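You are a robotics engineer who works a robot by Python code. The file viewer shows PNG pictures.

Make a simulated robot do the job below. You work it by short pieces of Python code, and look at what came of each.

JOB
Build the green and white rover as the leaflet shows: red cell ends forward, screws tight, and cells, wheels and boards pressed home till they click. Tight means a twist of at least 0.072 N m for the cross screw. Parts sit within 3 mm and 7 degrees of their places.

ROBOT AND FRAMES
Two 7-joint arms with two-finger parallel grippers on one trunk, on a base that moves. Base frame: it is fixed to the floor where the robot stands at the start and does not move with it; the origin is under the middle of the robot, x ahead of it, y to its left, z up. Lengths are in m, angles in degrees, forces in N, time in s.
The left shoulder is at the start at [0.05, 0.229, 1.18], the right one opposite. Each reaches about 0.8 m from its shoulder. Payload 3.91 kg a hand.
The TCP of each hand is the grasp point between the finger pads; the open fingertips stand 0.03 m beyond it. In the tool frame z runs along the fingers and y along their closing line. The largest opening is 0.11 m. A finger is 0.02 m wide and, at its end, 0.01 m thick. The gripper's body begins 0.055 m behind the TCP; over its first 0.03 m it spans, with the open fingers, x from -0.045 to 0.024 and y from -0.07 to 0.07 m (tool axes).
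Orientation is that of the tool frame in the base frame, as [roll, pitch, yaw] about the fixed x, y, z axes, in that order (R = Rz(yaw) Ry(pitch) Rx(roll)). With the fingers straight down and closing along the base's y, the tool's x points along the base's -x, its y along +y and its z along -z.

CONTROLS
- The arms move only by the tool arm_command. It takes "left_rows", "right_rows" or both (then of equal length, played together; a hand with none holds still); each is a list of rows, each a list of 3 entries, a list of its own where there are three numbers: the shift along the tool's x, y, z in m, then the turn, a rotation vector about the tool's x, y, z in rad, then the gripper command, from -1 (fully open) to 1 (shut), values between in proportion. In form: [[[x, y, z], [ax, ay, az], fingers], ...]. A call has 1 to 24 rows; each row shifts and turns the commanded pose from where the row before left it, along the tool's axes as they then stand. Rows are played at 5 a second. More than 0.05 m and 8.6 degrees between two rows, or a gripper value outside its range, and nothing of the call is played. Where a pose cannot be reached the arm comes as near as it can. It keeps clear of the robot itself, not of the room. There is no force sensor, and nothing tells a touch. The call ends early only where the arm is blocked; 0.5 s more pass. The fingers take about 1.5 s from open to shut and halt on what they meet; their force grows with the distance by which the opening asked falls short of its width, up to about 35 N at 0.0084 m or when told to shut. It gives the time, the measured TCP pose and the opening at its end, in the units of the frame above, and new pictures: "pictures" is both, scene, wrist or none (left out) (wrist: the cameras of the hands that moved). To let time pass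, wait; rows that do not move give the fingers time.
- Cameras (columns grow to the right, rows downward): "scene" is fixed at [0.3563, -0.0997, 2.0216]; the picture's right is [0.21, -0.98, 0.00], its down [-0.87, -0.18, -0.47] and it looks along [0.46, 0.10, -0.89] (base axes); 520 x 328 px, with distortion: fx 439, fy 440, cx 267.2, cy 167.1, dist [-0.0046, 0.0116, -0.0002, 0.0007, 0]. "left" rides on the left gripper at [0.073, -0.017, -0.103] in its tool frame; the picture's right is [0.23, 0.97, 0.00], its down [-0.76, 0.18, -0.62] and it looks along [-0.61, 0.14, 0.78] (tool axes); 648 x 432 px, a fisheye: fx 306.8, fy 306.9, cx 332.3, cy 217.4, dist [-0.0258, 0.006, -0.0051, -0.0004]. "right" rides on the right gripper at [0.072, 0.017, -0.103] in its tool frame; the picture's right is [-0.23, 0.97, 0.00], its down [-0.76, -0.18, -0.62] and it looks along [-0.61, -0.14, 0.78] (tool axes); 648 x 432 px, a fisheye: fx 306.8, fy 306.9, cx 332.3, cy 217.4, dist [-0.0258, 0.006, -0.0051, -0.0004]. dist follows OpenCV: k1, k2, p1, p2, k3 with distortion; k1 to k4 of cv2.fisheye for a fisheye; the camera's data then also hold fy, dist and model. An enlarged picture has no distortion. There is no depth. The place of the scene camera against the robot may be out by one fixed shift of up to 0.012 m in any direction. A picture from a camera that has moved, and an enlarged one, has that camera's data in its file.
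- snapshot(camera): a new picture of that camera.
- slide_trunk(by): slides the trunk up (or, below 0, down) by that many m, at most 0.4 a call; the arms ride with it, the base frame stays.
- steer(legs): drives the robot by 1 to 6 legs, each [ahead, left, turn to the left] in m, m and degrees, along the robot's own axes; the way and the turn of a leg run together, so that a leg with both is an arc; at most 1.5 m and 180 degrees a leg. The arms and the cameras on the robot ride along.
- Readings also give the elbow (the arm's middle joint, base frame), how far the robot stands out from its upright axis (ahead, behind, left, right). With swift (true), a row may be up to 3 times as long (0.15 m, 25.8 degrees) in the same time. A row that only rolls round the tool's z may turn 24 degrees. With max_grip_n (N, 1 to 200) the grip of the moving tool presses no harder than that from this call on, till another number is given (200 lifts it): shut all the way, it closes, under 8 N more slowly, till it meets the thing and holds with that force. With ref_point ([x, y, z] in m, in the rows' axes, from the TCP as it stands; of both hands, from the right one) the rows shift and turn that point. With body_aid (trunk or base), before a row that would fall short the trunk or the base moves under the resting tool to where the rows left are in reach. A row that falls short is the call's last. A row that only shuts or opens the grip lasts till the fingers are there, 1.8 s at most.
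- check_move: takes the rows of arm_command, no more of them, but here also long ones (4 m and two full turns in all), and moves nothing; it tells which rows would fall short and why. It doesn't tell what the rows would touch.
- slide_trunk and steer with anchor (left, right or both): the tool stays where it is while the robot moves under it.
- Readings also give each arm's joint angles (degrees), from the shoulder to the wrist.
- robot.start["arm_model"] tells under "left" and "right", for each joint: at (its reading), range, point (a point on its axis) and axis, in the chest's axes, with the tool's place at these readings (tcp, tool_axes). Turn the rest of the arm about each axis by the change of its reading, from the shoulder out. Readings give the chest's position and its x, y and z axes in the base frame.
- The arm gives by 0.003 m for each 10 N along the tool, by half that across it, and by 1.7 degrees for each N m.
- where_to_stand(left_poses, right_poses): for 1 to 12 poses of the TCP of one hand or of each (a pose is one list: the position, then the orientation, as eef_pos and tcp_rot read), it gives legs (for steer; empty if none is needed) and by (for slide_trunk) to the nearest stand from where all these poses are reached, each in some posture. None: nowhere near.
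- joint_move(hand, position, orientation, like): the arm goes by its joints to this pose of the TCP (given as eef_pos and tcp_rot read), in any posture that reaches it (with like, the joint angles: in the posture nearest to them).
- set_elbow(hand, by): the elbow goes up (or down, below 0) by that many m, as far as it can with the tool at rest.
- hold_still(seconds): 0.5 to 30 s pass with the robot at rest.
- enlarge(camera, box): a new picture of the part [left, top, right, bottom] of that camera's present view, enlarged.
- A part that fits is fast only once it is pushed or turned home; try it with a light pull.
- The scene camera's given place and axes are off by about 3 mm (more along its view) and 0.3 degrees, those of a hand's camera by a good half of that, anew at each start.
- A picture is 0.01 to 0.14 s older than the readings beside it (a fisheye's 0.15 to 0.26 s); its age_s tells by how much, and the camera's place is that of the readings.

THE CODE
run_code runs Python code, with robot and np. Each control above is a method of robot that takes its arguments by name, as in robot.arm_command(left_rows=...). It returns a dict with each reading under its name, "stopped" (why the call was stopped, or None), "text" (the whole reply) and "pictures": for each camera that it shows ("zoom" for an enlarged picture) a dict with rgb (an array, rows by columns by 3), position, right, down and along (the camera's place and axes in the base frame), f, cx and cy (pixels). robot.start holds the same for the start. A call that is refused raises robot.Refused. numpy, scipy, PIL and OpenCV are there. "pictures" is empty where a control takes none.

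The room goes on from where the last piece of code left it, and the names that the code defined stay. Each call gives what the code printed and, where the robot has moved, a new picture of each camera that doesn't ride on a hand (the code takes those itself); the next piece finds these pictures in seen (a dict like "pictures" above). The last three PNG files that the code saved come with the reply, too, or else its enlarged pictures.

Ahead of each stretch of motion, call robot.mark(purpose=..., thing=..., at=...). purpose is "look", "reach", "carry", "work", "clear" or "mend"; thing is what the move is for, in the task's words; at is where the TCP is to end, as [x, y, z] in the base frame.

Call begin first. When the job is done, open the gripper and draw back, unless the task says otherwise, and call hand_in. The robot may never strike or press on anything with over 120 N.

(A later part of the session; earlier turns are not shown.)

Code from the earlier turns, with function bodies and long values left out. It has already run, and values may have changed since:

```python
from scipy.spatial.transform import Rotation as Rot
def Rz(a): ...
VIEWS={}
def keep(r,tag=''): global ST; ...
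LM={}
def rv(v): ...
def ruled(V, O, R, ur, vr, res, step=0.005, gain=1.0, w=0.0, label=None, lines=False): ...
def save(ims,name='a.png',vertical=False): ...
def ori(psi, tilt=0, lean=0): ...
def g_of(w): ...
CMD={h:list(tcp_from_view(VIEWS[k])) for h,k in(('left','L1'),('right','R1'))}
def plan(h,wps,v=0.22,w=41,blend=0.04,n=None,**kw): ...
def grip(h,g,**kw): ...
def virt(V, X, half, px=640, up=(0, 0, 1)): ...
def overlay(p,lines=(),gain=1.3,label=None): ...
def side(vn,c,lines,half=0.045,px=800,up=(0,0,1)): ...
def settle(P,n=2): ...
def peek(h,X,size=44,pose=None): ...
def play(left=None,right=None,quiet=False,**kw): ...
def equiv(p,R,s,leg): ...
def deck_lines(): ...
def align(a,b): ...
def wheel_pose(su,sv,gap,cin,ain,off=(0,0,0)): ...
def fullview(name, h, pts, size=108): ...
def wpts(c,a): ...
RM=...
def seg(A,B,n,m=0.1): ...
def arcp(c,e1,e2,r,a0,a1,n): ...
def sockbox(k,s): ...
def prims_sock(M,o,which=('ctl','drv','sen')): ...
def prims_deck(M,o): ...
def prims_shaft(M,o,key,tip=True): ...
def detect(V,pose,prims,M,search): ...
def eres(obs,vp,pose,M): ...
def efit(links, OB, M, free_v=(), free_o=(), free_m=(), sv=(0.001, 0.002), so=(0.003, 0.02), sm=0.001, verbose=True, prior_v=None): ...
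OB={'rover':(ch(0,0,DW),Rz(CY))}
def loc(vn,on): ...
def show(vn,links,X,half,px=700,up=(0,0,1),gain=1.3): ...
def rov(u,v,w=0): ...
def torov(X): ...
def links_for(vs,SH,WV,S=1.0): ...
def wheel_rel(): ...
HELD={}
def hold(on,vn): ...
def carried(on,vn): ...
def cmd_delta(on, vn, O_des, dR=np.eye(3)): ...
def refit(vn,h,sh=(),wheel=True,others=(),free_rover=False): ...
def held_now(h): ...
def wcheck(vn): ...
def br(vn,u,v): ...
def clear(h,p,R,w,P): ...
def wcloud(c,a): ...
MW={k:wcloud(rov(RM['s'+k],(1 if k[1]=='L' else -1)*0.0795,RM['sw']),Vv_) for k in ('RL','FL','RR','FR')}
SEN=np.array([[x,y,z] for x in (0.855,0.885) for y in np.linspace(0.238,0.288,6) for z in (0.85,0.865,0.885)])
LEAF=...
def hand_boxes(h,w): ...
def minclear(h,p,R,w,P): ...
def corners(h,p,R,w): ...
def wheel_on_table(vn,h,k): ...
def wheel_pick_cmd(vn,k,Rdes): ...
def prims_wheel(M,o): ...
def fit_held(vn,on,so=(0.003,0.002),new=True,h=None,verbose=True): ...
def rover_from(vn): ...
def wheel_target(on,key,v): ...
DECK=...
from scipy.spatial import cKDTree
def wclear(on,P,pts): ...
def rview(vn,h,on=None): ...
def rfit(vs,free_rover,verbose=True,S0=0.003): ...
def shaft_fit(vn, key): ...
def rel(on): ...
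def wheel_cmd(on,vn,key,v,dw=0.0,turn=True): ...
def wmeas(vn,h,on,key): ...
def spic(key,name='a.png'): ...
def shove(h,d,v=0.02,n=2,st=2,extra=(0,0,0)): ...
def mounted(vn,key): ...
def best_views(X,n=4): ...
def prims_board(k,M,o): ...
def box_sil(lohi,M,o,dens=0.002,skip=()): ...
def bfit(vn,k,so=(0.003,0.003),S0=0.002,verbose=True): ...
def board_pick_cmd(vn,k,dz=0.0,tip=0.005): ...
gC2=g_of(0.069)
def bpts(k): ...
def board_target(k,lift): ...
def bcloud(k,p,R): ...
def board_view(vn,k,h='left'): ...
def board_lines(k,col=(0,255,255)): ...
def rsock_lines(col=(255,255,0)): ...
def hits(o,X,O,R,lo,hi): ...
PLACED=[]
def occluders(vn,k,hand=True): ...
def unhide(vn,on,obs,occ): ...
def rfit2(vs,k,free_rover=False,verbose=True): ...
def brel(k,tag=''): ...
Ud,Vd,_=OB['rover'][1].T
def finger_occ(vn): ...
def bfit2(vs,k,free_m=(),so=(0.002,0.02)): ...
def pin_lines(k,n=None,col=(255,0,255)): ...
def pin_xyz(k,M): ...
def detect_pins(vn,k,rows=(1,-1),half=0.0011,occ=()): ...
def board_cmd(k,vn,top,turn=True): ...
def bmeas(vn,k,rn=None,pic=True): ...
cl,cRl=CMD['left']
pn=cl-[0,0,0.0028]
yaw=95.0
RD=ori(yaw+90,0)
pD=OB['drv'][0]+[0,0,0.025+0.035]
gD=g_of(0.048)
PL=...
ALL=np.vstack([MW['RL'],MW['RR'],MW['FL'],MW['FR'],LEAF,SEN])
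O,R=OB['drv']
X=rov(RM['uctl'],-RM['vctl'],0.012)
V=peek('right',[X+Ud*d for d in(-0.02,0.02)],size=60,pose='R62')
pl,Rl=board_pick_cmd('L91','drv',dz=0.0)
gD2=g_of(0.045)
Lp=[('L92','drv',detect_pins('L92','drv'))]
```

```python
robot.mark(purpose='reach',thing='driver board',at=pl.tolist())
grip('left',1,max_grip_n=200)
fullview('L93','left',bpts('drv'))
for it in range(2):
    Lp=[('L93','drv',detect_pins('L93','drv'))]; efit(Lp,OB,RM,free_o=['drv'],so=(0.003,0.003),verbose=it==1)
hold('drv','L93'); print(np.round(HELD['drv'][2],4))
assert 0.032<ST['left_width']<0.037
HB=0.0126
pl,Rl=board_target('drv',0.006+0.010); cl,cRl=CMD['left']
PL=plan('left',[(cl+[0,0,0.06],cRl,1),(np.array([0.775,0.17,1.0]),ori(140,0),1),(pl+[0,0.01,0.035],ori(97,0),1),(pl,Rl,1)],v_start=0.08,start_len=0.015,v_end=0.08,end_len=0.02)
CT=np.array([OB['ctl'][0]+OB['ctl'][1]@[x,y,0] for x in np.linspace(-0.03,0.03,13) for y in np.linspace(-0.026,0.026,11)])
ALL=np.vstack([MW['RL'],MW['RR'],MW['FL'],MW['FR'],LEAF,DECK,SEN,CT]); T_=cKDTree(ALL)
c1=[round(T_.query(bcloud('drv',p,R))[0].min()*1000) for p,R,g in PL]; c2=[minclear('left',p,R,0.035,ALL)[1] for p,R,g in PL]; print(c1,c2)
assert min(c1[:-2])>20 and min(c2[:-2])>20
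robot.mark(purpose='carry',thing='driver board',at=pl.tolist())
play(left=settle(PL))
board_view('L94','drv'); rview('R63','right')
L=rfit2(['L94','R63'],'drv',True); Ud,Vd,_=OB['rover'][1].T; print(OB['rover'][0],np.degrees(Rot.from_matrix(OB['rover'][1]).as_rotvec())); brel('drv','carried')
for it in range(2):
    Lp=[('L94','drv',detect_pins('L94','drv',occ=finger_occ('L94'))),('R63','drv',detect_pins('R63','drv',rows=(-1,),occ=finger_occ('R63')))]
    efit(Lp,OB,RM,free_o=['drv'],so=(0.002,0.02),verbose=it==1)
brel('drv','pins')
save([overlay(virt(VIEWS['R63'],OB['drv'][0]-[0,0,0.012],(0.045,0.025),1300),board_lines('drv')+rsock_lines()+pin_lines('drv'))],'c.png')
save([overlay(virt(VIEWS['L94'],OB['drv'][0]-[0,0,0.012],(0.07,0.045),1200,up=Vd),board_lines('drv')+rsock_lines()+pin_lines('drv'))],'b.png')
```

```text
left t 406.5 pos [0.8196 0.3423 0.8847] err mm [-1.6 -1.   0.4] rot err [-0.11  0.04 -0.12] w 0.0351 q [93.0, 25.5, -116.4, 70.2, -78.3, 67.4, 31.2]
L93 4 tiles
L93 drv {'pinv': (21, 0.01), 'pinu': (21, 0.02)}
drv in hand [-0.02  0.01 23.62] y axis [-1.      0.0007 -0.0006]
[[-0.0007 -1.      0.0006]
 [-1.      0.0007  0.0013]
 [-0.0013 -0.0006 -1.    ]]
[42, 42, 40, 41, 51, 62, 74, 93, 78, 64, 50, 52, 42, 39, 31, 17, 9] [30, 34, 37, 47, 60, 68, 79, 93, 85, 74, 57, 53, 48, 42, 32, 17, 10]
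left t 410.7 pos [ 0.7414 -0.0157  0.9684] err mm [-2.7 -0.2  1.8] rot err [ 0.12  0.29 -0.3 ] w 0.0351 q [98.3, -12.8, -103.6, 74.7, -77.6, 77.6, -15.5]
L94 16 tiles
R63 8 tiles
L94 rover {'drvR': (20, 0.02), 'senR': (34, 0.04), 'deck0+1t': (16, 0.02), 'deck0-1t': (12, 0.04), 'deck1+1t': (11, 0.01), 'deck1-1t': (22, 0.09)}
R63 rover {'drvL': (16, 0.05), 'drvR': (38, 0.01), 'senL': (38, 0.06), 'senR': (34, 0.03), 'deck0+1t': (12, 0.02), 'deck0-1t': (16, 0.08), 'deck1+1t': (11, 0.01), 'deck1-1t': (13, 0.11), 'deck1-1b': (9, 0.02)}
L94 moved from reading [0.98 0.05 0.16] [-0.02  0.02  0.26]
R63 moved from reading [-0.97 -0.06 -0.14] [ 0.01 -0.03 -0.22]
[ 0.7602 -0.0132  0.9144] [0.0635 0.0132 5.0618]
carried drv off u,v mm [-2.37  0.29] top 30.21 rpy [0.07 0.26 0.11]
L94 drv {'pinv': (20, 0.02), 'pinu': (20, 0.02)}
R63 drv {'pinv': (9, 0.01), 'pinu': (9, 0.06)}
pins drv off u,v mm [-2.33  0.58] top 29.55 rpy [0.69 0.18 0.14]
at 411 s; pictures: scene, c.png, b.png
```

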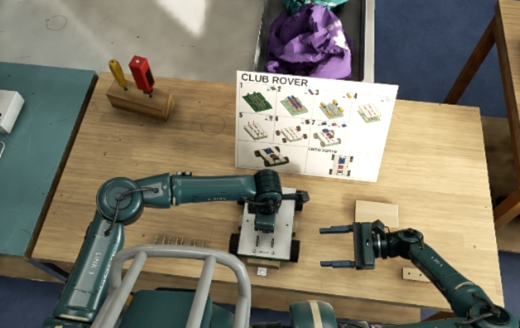

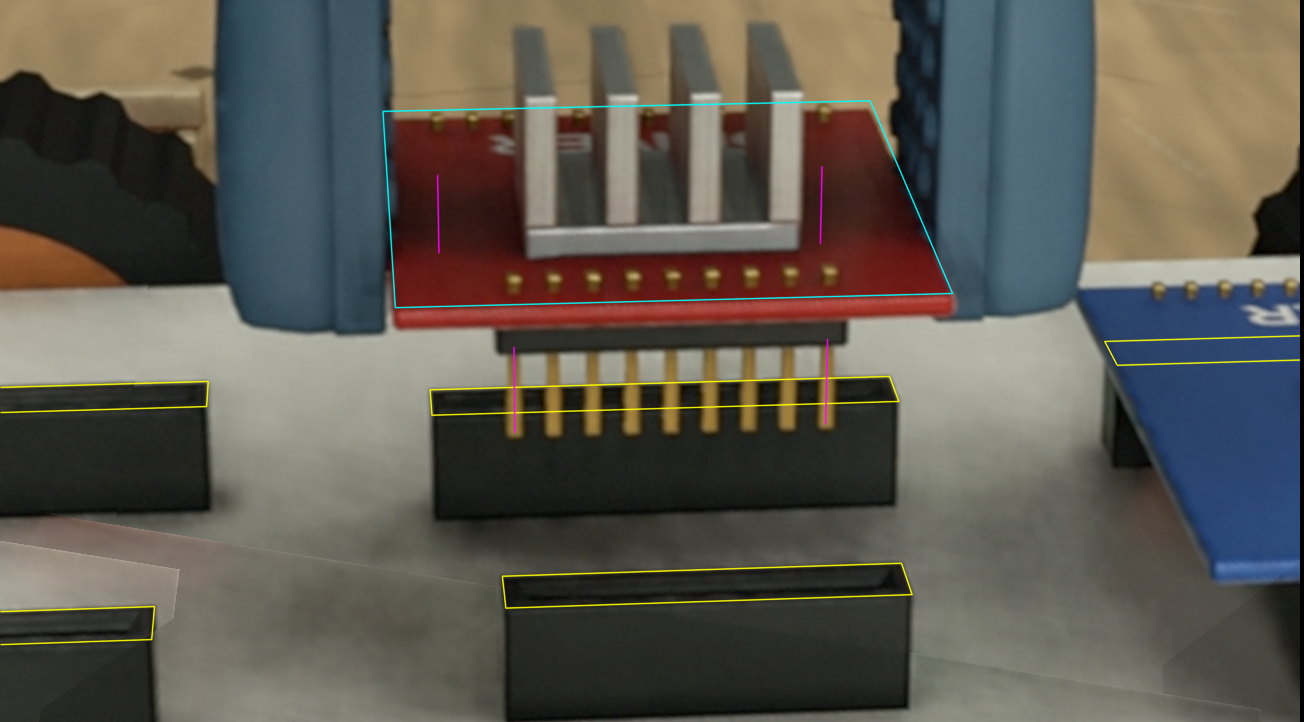

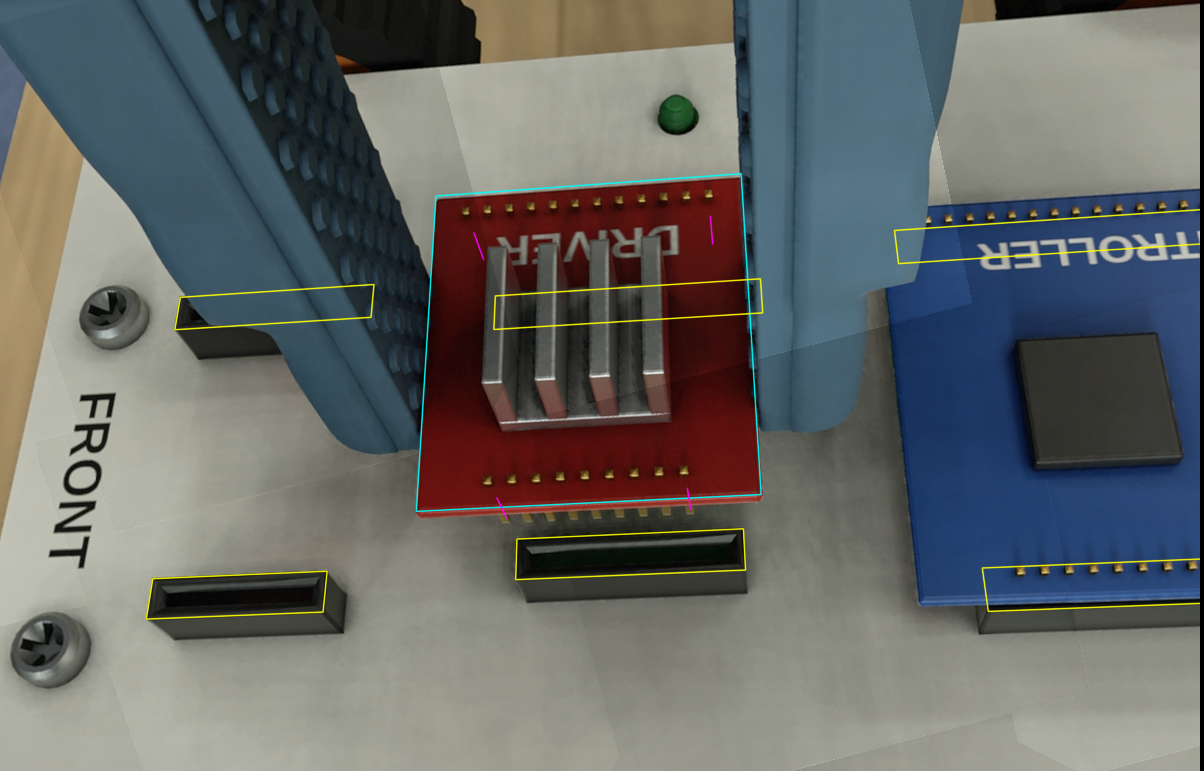

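```python
O,R=OB['drv']; OB['drv']=(O-Vd*0.0001-[0,0,0.0001],rv(-Ud*np.radians(0.5))@R); hold('drv','L94')
p,R=board_cmd('drv','L94',0.0207); print(np.round((p-CMD['left'][0])*1000,2))
robot.mark(purpose='carry',thing='driver board',at=p.tolist())
play(left=settle([(p+[0,0,0.004],R,1),(p,R,1)]))
def bmeas(vn,k,pose,pic=True):
    board_view(vn,k); rfit2([vn],k,verbose=False); brel(k,vn)
    Lp=detect_pins(vn,k,occ=finger_occ(vn)); print('   pins vs in-hand model',[float(np.round(np.median(r)*1000,2)) for r in eres(Lp,(VIEWS[vn]['pos'],VIEWS[vn]['R']),OB[k],RM)],'rover z shift',round((rover_from(vn)[0]-OB['rover'][0])[2]*1000,1))
    if pic:
        X=rov(RM['u'+k],-RM['v'+k],0.012); V=peek('right',[X+Ud*d for d in(-0.015,0.015)],size=60,pose=pose)
        save([overlay(virt(V,X,(0.04,0.02),1200),rsock_lines())],'c.png')
bmeas('L95','drv','R63')
```

```text
drv in hand [-0.22 -0.05 24.38] y axis [-1.      0.0013 -0.0028]
[ 2.27 -0.19 -8.75]
left t 411.5 pos [ 0.7442 -0.016   0.9575] err mm [-2.1 -0.3 -0.4] rot err [ 0.05 -0.13 -0.27] w 0.0351 q [97.3, -13.0, -104.4, 74.4, -78.7, 76.2, -15.6]
L95 19 tiles
L95 drv off u,v mm [ 0.52 -1.07] top 19.45 rpy [-0.17 -0.35 -0.34]
   pins vs in-hand model [-0.21, -0.04] rover z shift -0.4
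at 412 s; pictures: scene, c.png
```

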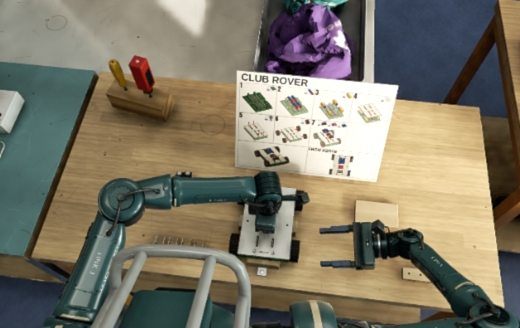

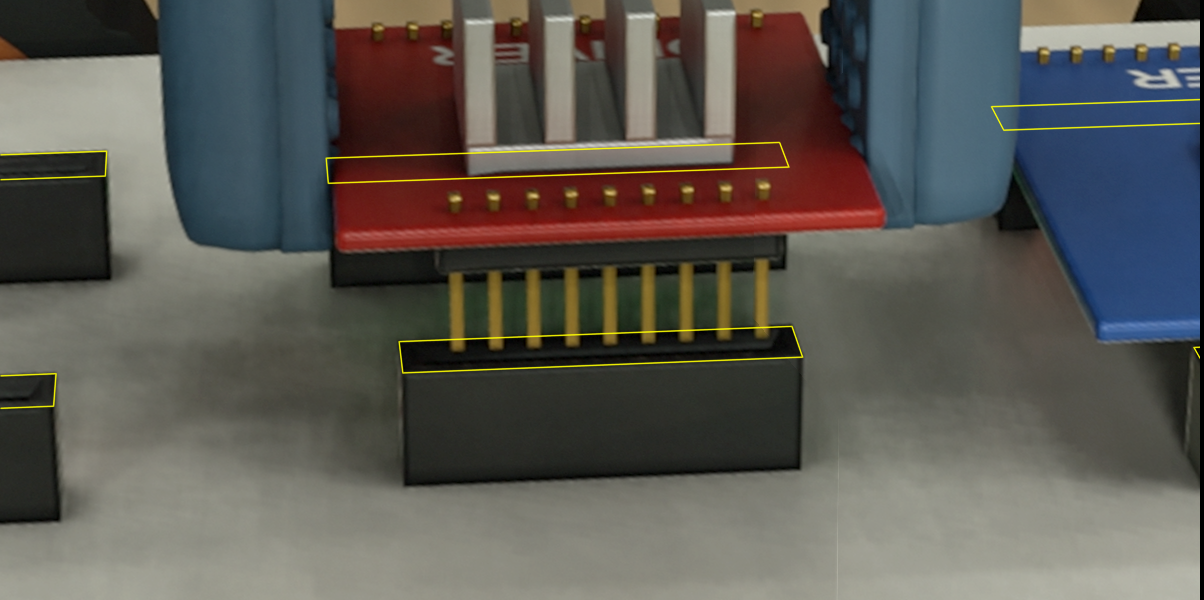

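```python
p=CMD['left'][0]-Ud*0.0005+Vd*0.0012; R=Rz(0.2)@CMD['left'][1]
robot.mark(purpose='work',thing='driver board',at=(p-[0,0,0.005]).tolist())
play(left=settle([(p,R,1),(p-[0,0,0.002],R,1),(p-[0,0,0.005],R,1)]))
bmeas('L96','drv','R63')
```

```text
left t 412.6 pos [ 0.7435 -0.0149  0.9531] err mm [-2.2 -0.3  0.2] rot err [-0.15 -0.15 -0.47] w 0.0351 q [96.8, -12.7, -104.9, 74.7, -79.1, 75.6, -15.4]
L96 20 tiles
L96 drv off u,v mm [0.06 0.24] top 14.08 rpy [-0.26 -0.35 -0.29]
   pins vs in-hand model [-0.21, -0.05] rover z shift 0.3
at 413 s; pictures: scene, c.png
```

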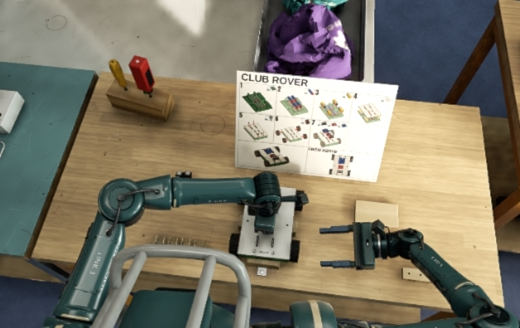

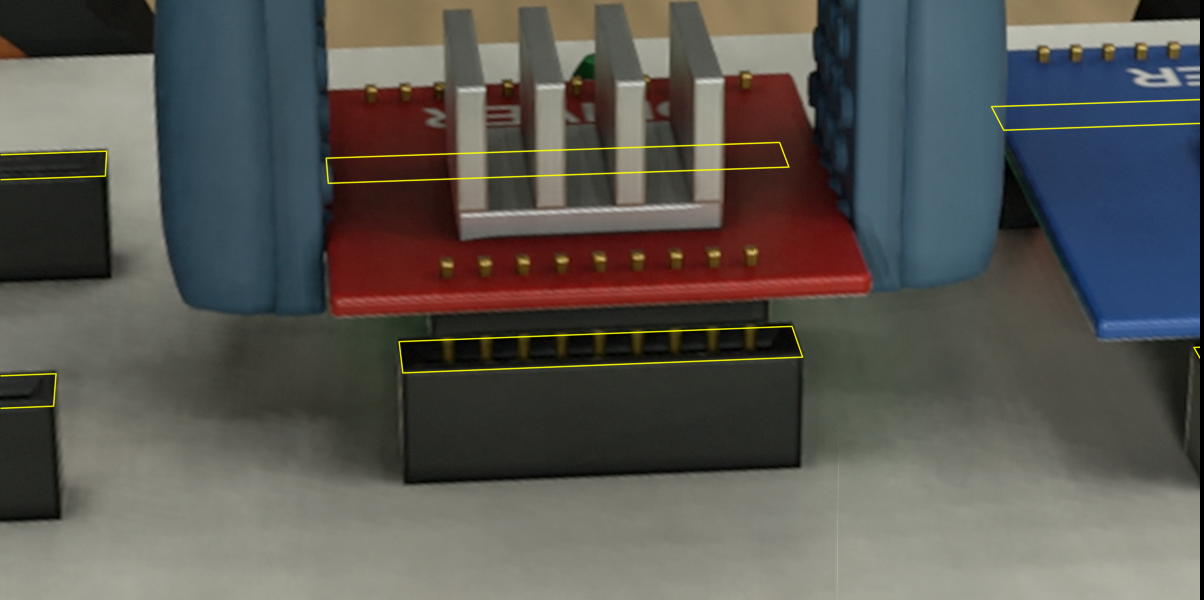

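```python
robot.mark(purpose='work',thing='driver board',at=(CMD['left'][0]-[0,0,0.002]).tolist())
shove('left',[0,0,-0.0082],v=0.02,n=3)
bmeas('L97','drv','R63')
```

```text
left t 413.9 pos [ 0.7453 -0.0144  0.9511] err mm [-0.4  0.2  6.4] rot err [ 0.12  0.17 -0.27] w 0.0351 q [96.5, -13.0, -105.0, 74.1, -79.1, 75.9, -15.7]
L97 20 tiles
L97 drv off u,v mm [0.01 0.06] top 12.9 rpy [-0.01 -0.15 -0.26]
   pins vs in-hand model [-0.21, -0.05] rover z shift -0.4
at 414 s; pictures: scene, c.png
```

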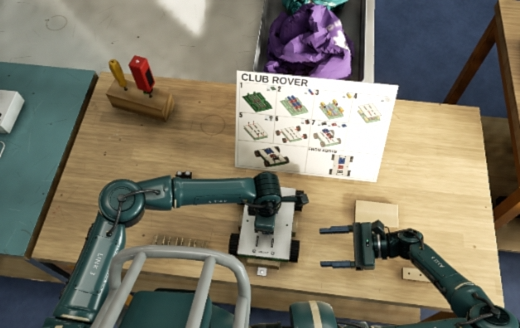

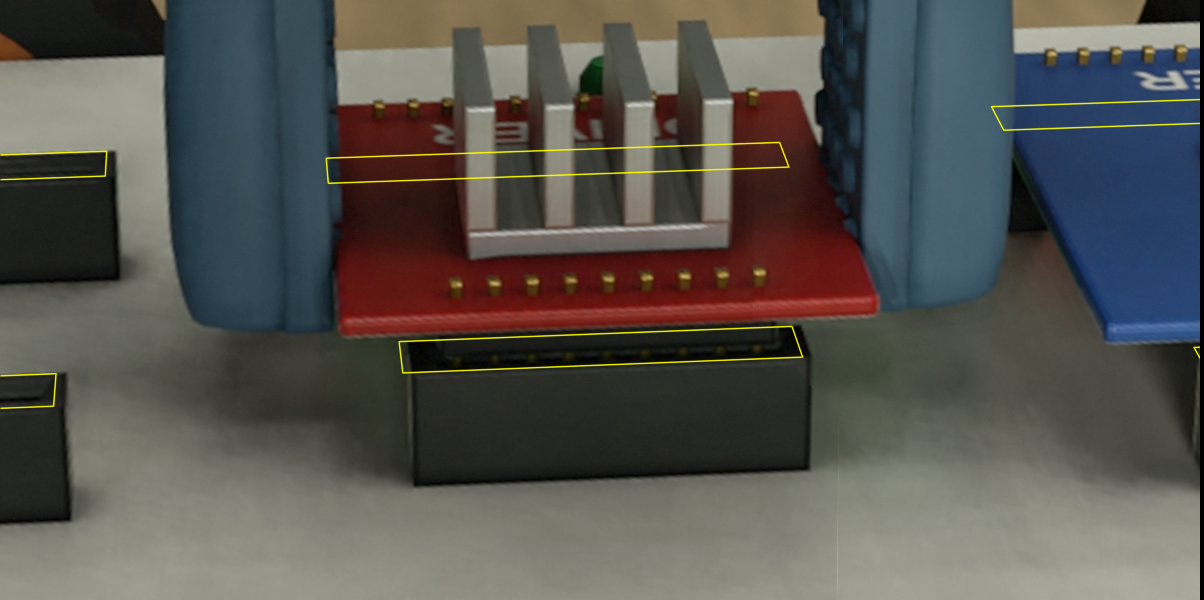

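```python
robot.mark(purpose='work',thing='driver board',at=(CMD['left'][0]+[0,0,0.0098]).tolist())
shove('left',[0,0,0.0098],v=0.015,n=3)
bmeas('L98','drv','R63')
```

```text
left t 415.4 pos [ 0.7453 -0.0141  0.9511] err mm [-0.4  0.5 -3.4] rot err [ 0.12  0.27 -0.27] w 0.0351 q [96.7, -12.8, -104.9, 74.5, -79.0, 75.9, -15.5]
L98 20 tiles
L98 drv off u,v mm [0.02 0.05] top 12.91 rpy [ 0.01 -0.1  -0.26]
   pins vs in-hand model [-0.22, -0.04] rover z shift -0.4
at 415 s; pictures: scene, c.png
```

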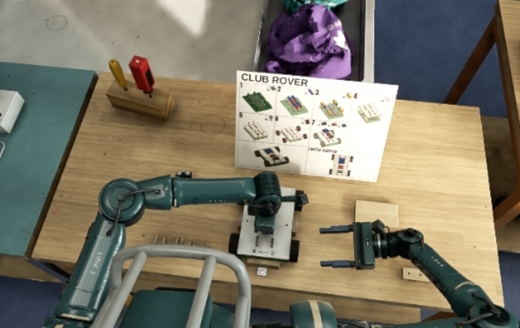

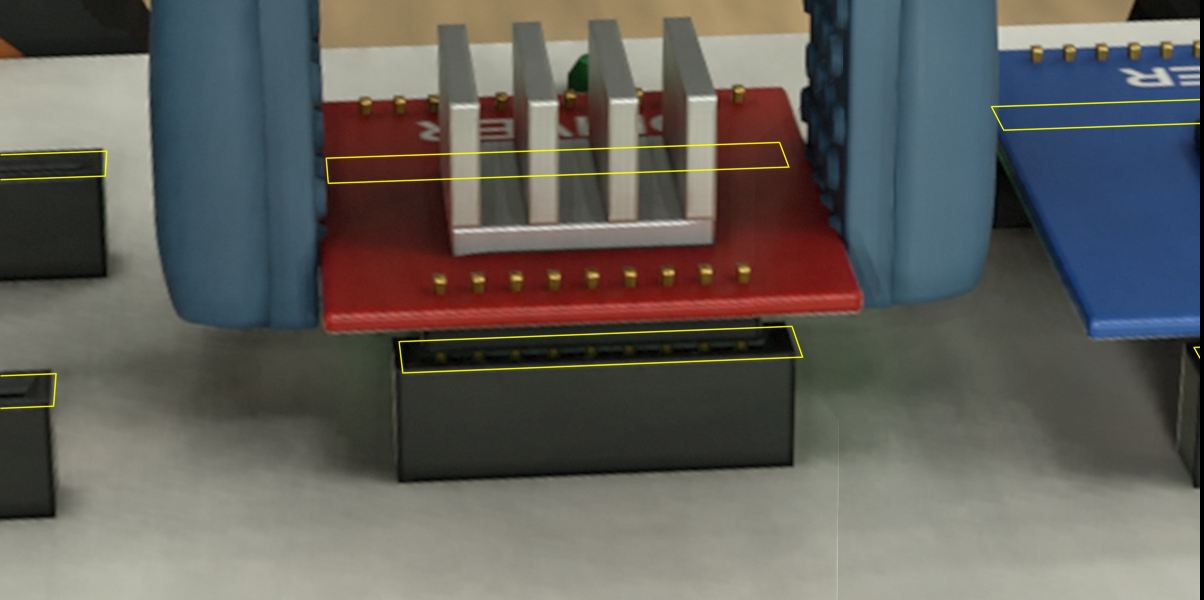

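```python
cl,cRl=CMD['left']; pn=cl-[0,0,0.0028]; gR=g_of(0.0405)
robot.mark(purpose='clear',thing='driver board',at=(pn+[0,0,0.05]).tolist())
play(left=[(pn,cRl,1),(pn,cRl,gR)],quiet=True)
PLACED.append('drv'); OB['drv']=(rov(RM['udrv'],0,0.0126),OB['rover'][1]); FREE_SOCK=('sen',)
yaw=193.0; OB['sen']=(np.array([0.8638,0.2618,0.8597]),Rz(yaw)); RS=ori(yaw+90,0); pS=OB['sen'][0]+[0,0,0.025+0.040]; gS=g_of(0.0405)
PL=plan('left',[(pn+[0,0,0.045],cRl,gR),(np.array([0.785,0.08,0.995]),ori(155,0),gS),(np.array([0.83,0.19,0.985]),ori(220,0),gS),(pS+[0,0,0.03],ori(275,0),gS),(pS,RS,gS)],v_start=0.08,start_len=0.02,v_end=0.1,end_len=0.02)
ALL=np.vstack([MW['RL'],MW['RR'],MW['FL'],MW['FR'],LEAF]); print(len(PL),[minclear('left',p,R,0.041,ALL)[1] for p,R,g in PL])
robot.mark(purpose='reach',thing='sensor board',at=(pS-[0,0,0.04]).tolist())
play(left=settle(PL))
O,R=OB['sen']; fullview('L99','left',bpts('sen')+[O+[0,0,0.025]])
X=rov(RM['udrv'],-RM['vdrv'],0.012); V=peek('right',[X+Ud*d for d in(-0.015,0.015,0.05)],size=60,pose='R63')
save([side('L99',O+[0,0,0.005],board_lines('sen'),0.035,800),overlay(virt(V,X+Ud*0.02,(0.06,0.03),760),[])],'a.png')
```

```text
27 [58, 62, 64, 63, 56, 50, 44, 42, 40, 42, 44, 39, 36, 39, 46, 54, 65, 78, 90, 103, 117, 115, 110, 110, 114, 118, 119]
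left t 422.5 pos [0.8633 0.2615 0.9236] err mm [-0.5 -0.3 -1.1] rot err [-0.08 -0.12 -0.3 ] w 0.0408 q [99.2, 9.1, -123.7, 58.7, -63.9, 68.1, 129.1]
L99 5 tiles
at 423 s; pictures: scene, a.png
```

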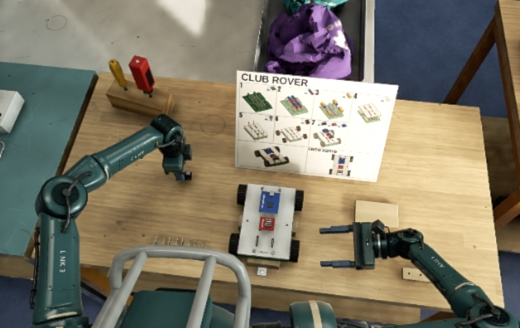

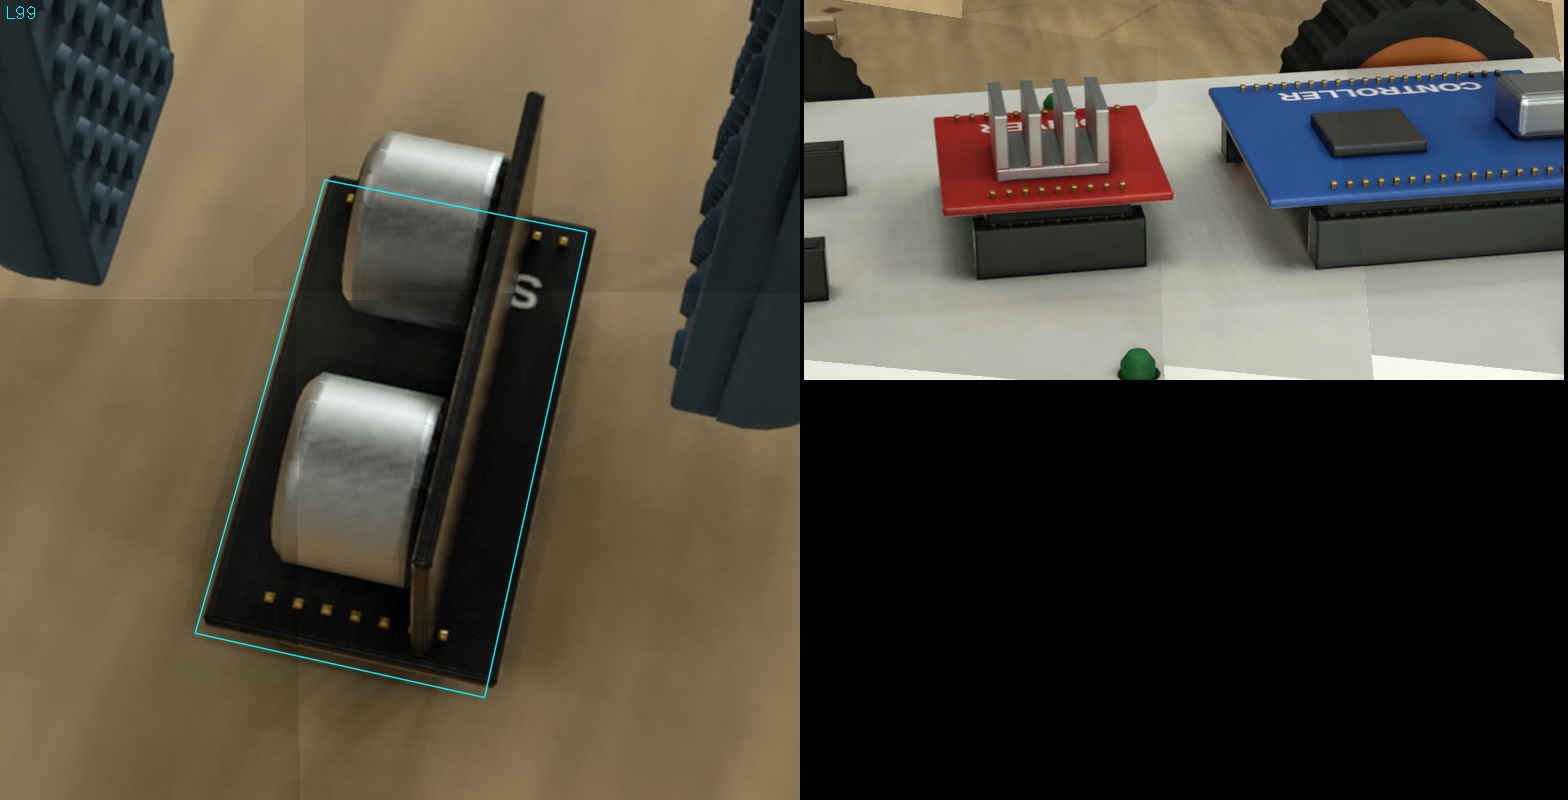

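```python
RM.update(asen=0.0128,bsen=0.0226)
def sen_occ(): O,R=OB['sen']; return [(O,R,(0.0035,-0.023,0.0),(0.0072,0.023,0.023)),(O,R,(-0.0098,-0.0215,0.0035),(0.005,0.0215,0.020))]
def sfit(vs,so=(0.003,0.003),free_m=(),S0=0.0015,verbose=True):
    for S in (S0,0.0006,0.0005):
        L=[]
        for vn in vs:
            occ=finger_occ(vn)+sen_occ(); obs=[]
            if VIEWS[vn]['cam']=='left': obs+=unhide(vn,'sen',detect(VIEWS[vn],OB['sen'],prims_board('sen',RM,loc(vn,'sen')),RM,S),occ)
            if S<0.001: obs+=detect_pins(vn,'sen',rows=(1,-1) if VIEWS[vn]['cam']=='left' else (-1,),occ=occ)
            if obs: L.append((vn,'sen',obs))
        efit(L,OB,RM,free_o=['sen'],free_m=free_m if S<0.001 else (),so=so,verbose=verbose and S==0.0005)
    return L
Lb=sfit(['L99'],free_m=['asen','bsen']); print(RM['asen'],RM['bsen'],OB['sen'][0])
pl,Rl=board_pick_cmd('L99','sen',dz=0.0); gS2=g_of(0.036)
im1=show('L99',Lb,OB['sen'][0],0.035,700)
robot.mark(purpose='reach',thing='sensor board',at=pl.tolist())
play(left=settle(plan('left',[(pl+[0,0,0.02],Rl,gS),(pl,Rl,gS2)],v=0.06,n=4,blend=0.01),2))
fullview('L100','left',bpts('sen')); Lb=sfit(['L100']); hold('sen','L100'); print(np.round(HELD['sen'][2],4))
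save([im1,show('L100',Lb,OB['sen'][0],0.035,700)],'a.png')
```

```text
L99 sen {'sen0': (24, 0.03), 'sen1': (5, 0.01), 'sen2': (3, 0.01), 'sen3': (24, 0.02), 'pinv': (3, 0.38), 'pinu': (3, 0.03)}
0.012848690988771725 0.022756380212438438 [0.8636 0.2604 0.8592]
sen [0.8636 0.2604 0.8592] -167.11291179791039 bias [-0.8 -0.5 -0.9]
left t 424.0 pos [0.8632 0.2617 0.8838] err mm [-1.2  0.8 -1.3] rot err [ 0.23  0.25 -0.18] w 0.0364 q [94.6, 7.3, -124.9, 55.6, -65.2, 65.8, 128.9]
L100 4 tiles
L100 sen {'sen0': (24, 0.02), 'sen1': (5, 0.0), 'sen2': (3, 0.01), 'sen3': (24, 0.02), 'pinv': (3, 0.48), 'pinu': (3, 0.02)}
sen in hand [-0.44  0.98 25.39] y axis [-1.     -0.0011 -0.0082]
[[ 0.0011 -1.      0.0082]
 [-1.     -0.0011 -0.001 ]
 [ 0.001  -0.0082 -1.    ]]
at 424 s; pictures: scene, a.png
```

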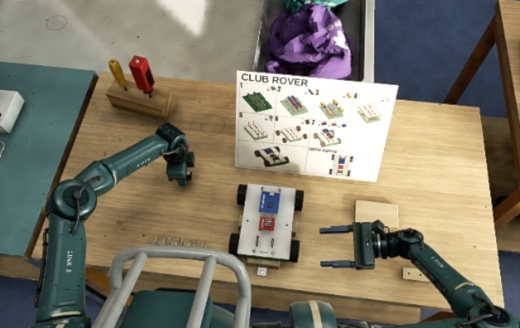

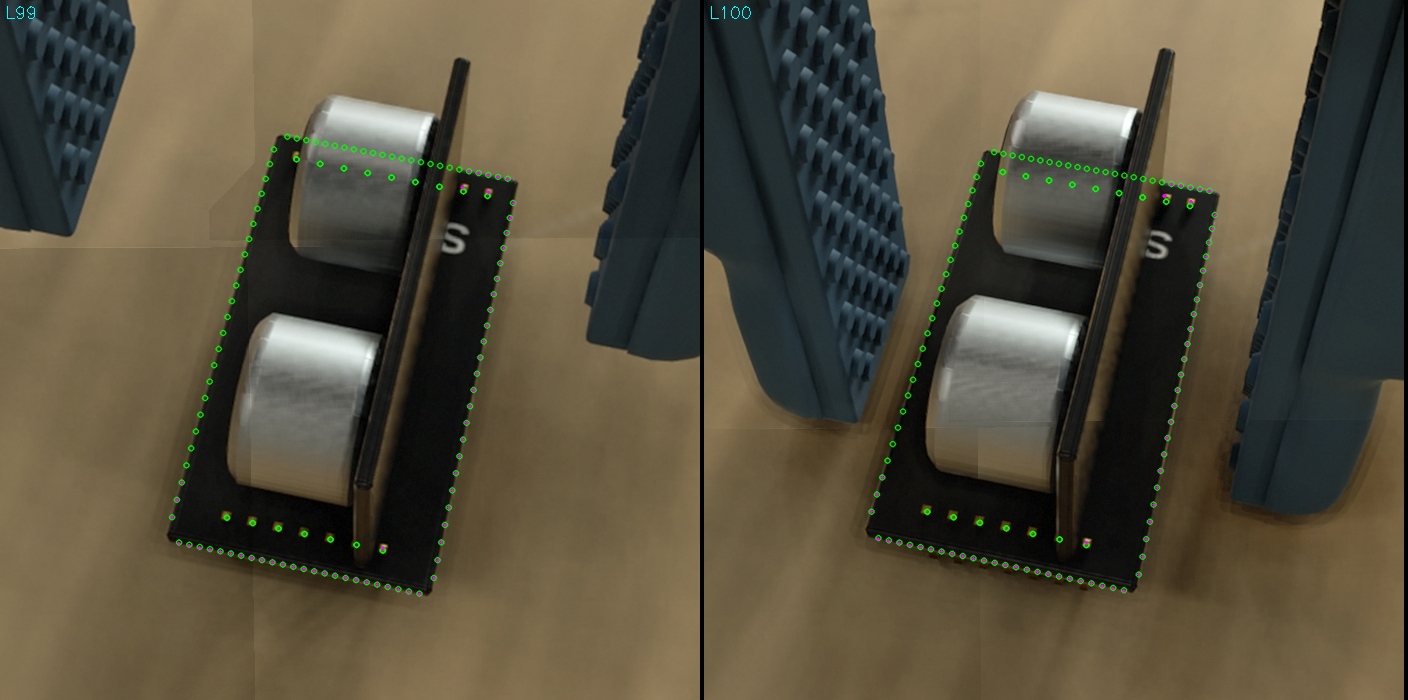

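```python
def sen_occ(): O,R=OB['sen']; return [(O,R,(0.004,-0.023,0.0),(0.0066,0.023,0.023)),(O,R,(-0.0098,-0.018,0.005),(0.005,0.019,0.018))]
p=pl+Rl@np.array([-0.0003,0.0009,0.0008])
robot.mark(purpose='reach',thing='sensor board',at=p.tolist())
play(left=[(p,Rl,gS2),(p,Rl,1)],max_grip_n=200)
fullview('L101','left',bpts('sen')); Lb=sfit(['L101'],free_m=['asen','bsen']); hold('sen','L101'); print(np.round(HELD['sen'][2],4),RM['asen'],RM['bsen'])
save([show('L101',Lb,OB['sen'][0],0.035,800)],'a.png')
```

```text
left t 424.9 pos [0.8649 0.2616 0.8836] err mm [-0.5  0.7 -0.7] rot err [-0.04  0.08 -0.18] w 0.0247 q [94.4, 7.3, -124.6, 54.9, -65.1, 65.8, 128.4]
L101 4 tiles
L101 sen {'sen0': (24, 0.02), 'sen2': (5, 0.04), 'sen3': (5, 0.03), 'pinv': (6, 0.01), 'pinu': (6, 0.08)}
sen in hand [ 0.27 -0.14 23.33] y axis [-1.      0.0008 -0.0031]
[[-0.0008 -1.      0.0031]
 [-1.      0.0008  0.0031]
 [-0.0031 -0.0031 -1.    ]] 0.012693462511211324 0.022896305528395625
at 425 s; pictures: scene, a.png
```

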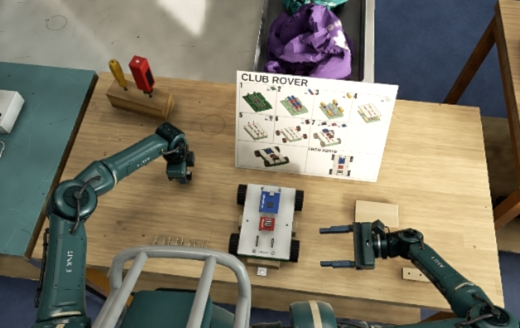

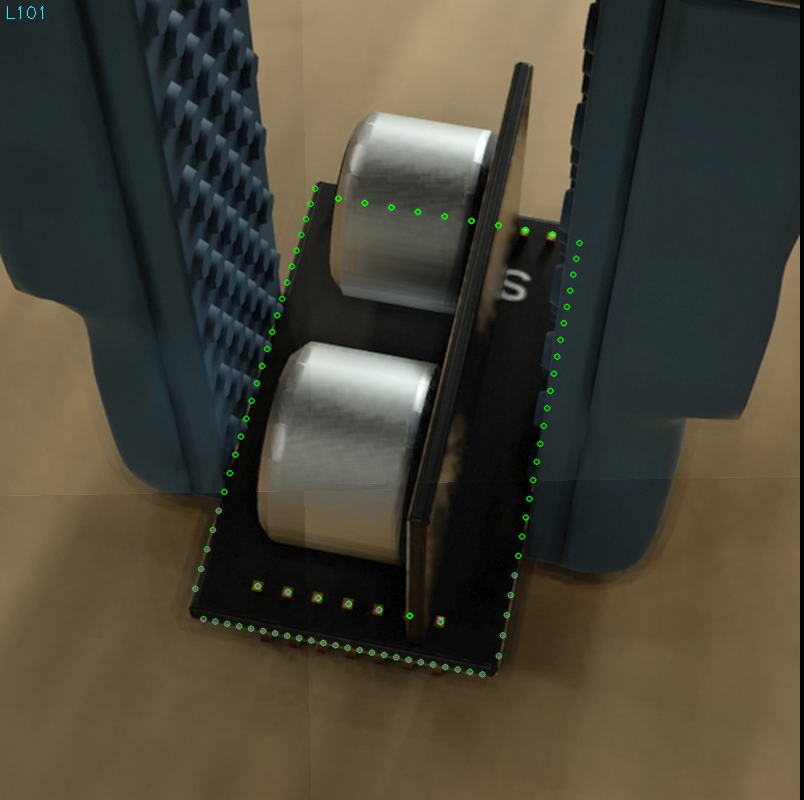

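```python
HELD['sen']=('left',HELD['sen'][1]+np.array([-0.0004,0,0.0008]),HELD['sen'][2])
pl,Rl=board_target('sen',0.006+0.010); cl,cRl=CMD['left']; print(pl)
PL=plan('left',[(cl+[0,0,0.055],ori(275,0),1),(np.array([0.81,0.18,0.985]),ori(215,0),1),(np.array([0.745,0.07,1.005]),ori(150,0),1),(pl+[0,0.005,0.035],ori(100,0),1),(pl,Rl,1)],v_start=0.08,start_len=0.015,v_end=0.08,end_len=0.02)
DV=np.array([OB['drv'][0]+OB['drv'][1]@[x,y,0] for x in np.linspace(-0.018,0.018,9) for y in np.linspace(-0.02,0.02,9)]+[OB['drv'][0]+OB['drv'][1]@[x,y,0.011] for x in np.linspace(-0.009,0.009,4) for y in np.linspace(-0.011,0.005,4)])
ALL=np.vstack([MW['RL'],MW['RR'],MW['FL'],MW['FR'],LEAF,DECK,CT,DV]); T_=cKDTree(ALL)
c1=[round(T_.query(bcloud('sen',p,R))[0].min()*1000) for p,R,g in PL]; c2=[minclear('left',p,R,0.025,ALL)[1] for p,R,g in PL]; print(c1,c2)
print([minclear('right',*CMD['right'],0.074,corners('left',l[0],l[1],0.03))[1] for l in PL[-6:]])
assert min(c1[:-2])>20 and min(c2[:-2])>20
robot.mark(purpose='carry',thing='sensor board',at=pl.tolist())
play(left=settle(PL))
board_view('L102','sen'); rview('R64','right')
L=rfit2(['L102','R64'],'sen',True); Ud,Vd,_=OB['rover'][1].T; print(OB['rover'][0],np.degrees(Rot.from_matrix(OB['rover'][1]).as_rotvec())); brel('sen','carried')
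Lb=sfit(['L102','R64'],so=(0.002,0.006),S0=0.0006); brel('sen','pins')
save([overlay(virt(VIEWS['R64'],OB['sen'][0]-[0,0,0.008],(0.045,0.03),1200),board_lines('sen')+rsock_lines()+pin_lines('sen'))],'c.png')
save([overlay(virt(VIEWS['L102'],OB['sen'][0]-[0,0,0.012],(0.07,0.045),1200,up=Vd),board_lines('sen')+rsock_lines()+pin_lines('sen'))],'b.png')
```

```text
[ 0.6974 -0.0189  0.9672]
[128, 130, 131, 130, 130, 119, 108, 99, 90, 82, 76, 71, 63, 52, 47, 49, 53, 52, 49, 45, 37, 33, 30, 31, 30, 17, 9] [110, 110, 109, 105, 107, 115, 114, 102, 91, 80, 71, 63, 56, 51, 52, 58, 57, 58, 54, 50, 47, 44, 37, 32, 26, 16, 12]
[158, 152, 143, 131, 124, 116]
left t 431.2 pos [ 0.6958 -0.0198  0.9659] err mm [-1.6 -0.9 -1.3] rot err [-0.17 -0.2  -0.22] w 0.0247 q [100.0, -10.6, -103.6, 86.6, -79.0, 75.2, -5.9]
L102 15 tiles
R64 8 tiles
L102 rover {'senR': (17, 0.03), 'deck0+1t': (16, 0.02), 'deck0-1t': (8, 0.06), 'deck1+1t': (11, 0.04), 'deck1-1t': (21, 0.12)}
R64 rover {'senL': (5, 0.04), 'senR': (34, 0.03), 'deck0+1t': (12, 0.01), 'deck0-1t': (6, 0.06), 'deck1+1t': (11, 0.03), 'deck1-1t': (14, 0.15), 'deck1-1b': (9, 0.03)}
L102 moved from reading [0.19 0.93 0.42] [-0.    0.08  0.15]
R64 moved from reading [-0.19 -0.91 -0.41] [-0.01 -0.08 -0.14]
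[ 0.7603 -0.0128  0.9144] [-0.0566 -0.0719  5.1654]
carried sen off u,v mm [-1.68  0.83] top 27.52 rpy [ 0.03 -0.08 -0.18]
L102 sen {'sen0': (24, 0.02), 'sen1': (1, 0.23), 'sen2': (4, 0.03), 'sen3': (4, 0.39), 'pinv': (6, 0.05), 'pinu': (6, 0.08)}
R64 sen {'pinv': (6, 0.02), 'pinu': (6, 0.09)}
pins sen off u,v mm [-2.07  0.94] top 26.89 rpy [-0.17  0.26  0.02]
at 431 s; pictures: scene, c.png, b.png
```

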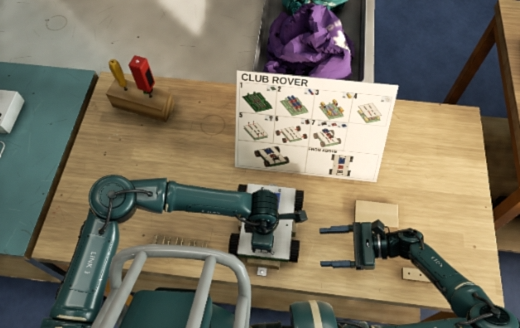

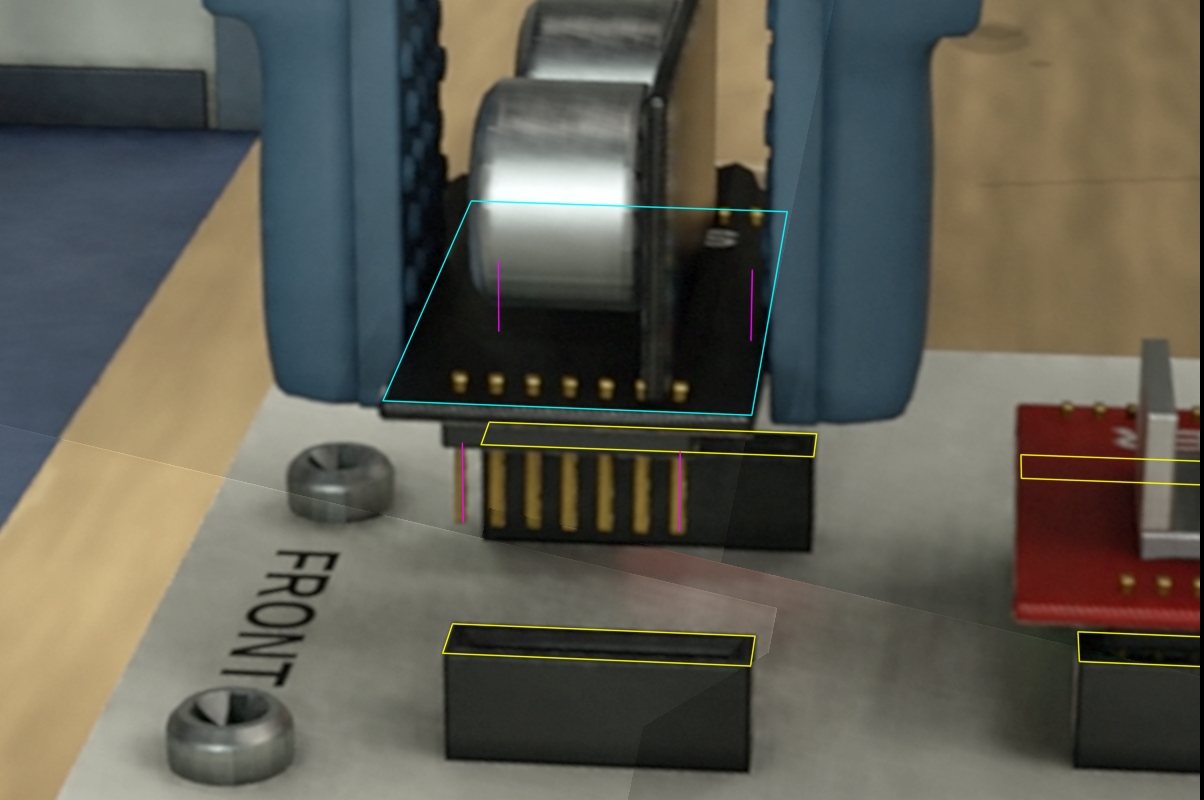

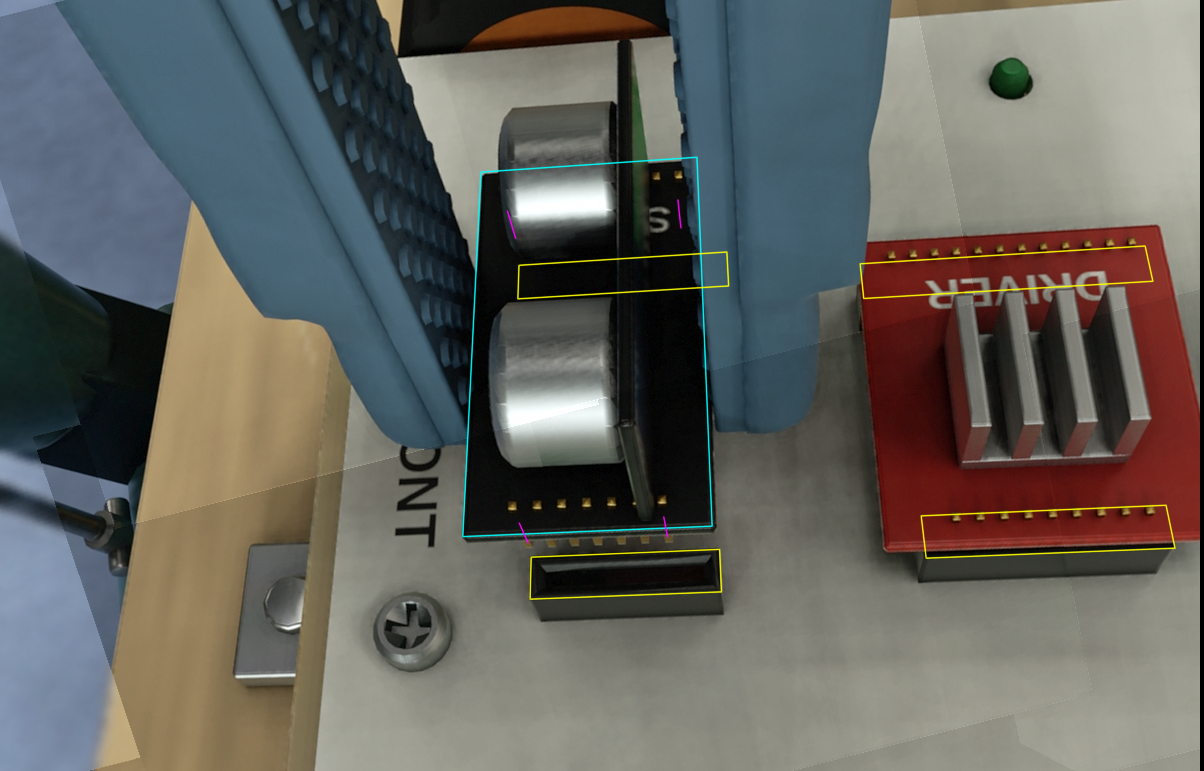

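```python
O,R=OB['sen']; OB['sen']=(O-Vd*0.00015,R); hold('sen','L102')
p,R=board_cmd('sen','L102',0.0207,turn=False); print(np.round((p-CMD['left'][0])*1000,2))
robot.mark(purpose='carry',thing='sensor board',at=p.tolist())
play(left=settle([(p+[0,0,0.003],R,1),(p,R,1)]))
bmeas('L103','sen','R64')
```

```text
sen in hand [-0.09  0.25 24.77] y axis [-1.      0.0044  0.0005]
[ 2.14 -0.6  -6.19]
left t 432.1 pos [ 0.6961 -0.0175  0.9604] err mm [-3.5  2.  -0.6] rot err [-0.07 -0.19 -0.12] w 0.0247 q [99.5, -10.7, -104.0, 86.3, -79.3, 74.8, -6.1]
L103 17 tiles
L103 sen off u,v mm [-0.57  0.86] top 22.2 rpy [-0.29  0.15 -0.03]
   pins vs in-hand model [-0.08, 0.1] rover z shift -0.3
at 432 s; pictures: scene, c.png
```

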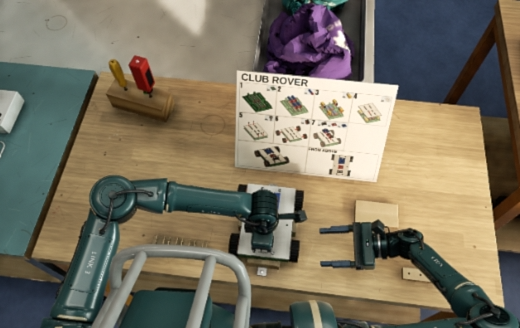

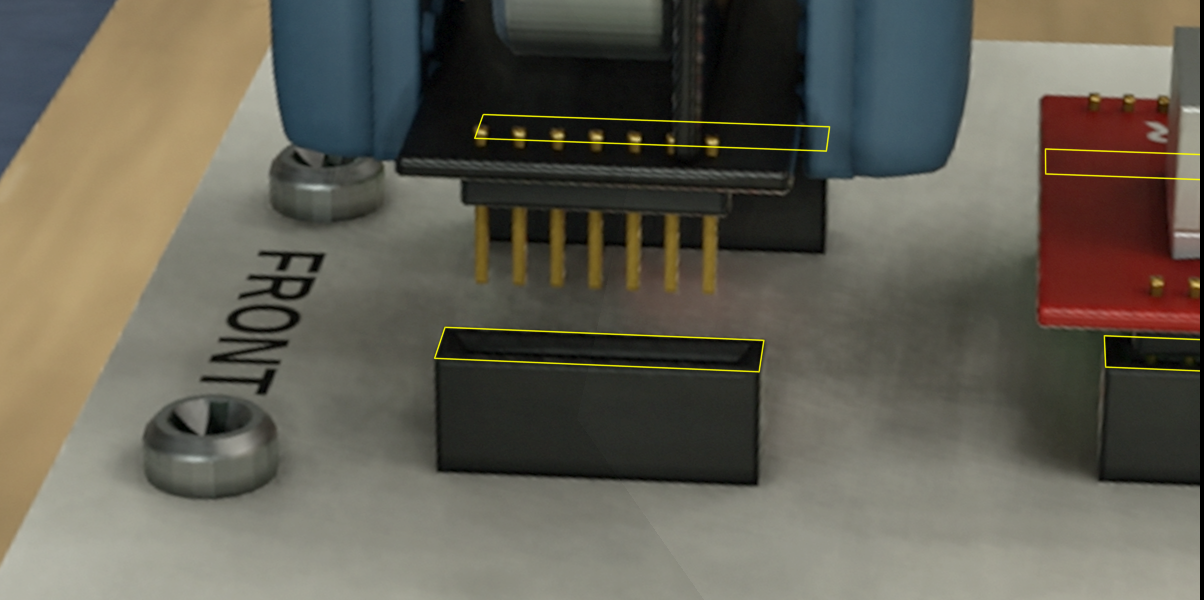

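```python
p=CMD['left'][0]+Ud*0.0004-Vd*0.0008; R=CMD['left'][1]
robot.mark(purpose='work',thing='sensor board',at=(p-[0,0,0.007]).tolist())
play(left=settle([(p-[0,0,0.0015],R,1),(p-[0,0,0.004],R,1),(p-[0,0,0.007],R,1)]))
bmeas('L104','sen','R64')
```

```text
left t 433.2 pos [ 0.6974 -0.0195  0.9567] err mm [-2.6  0.7  2.7] rot err [ 0.03 -0.18 -0.12] w 0.0247 q [99.0, -11.2, -104.5, 85.7, -79.7, 74.6, -6.1]
L104 18 tiles
L104 sen off u,v mm [-0.7  -0.69] top 17.54 rpy [-0.1   0.18  0.05]
   pins vs in-hand model [-0.1, 0.11] rover z shift -0.0
at 433 s; pictures: scene, c.png
```

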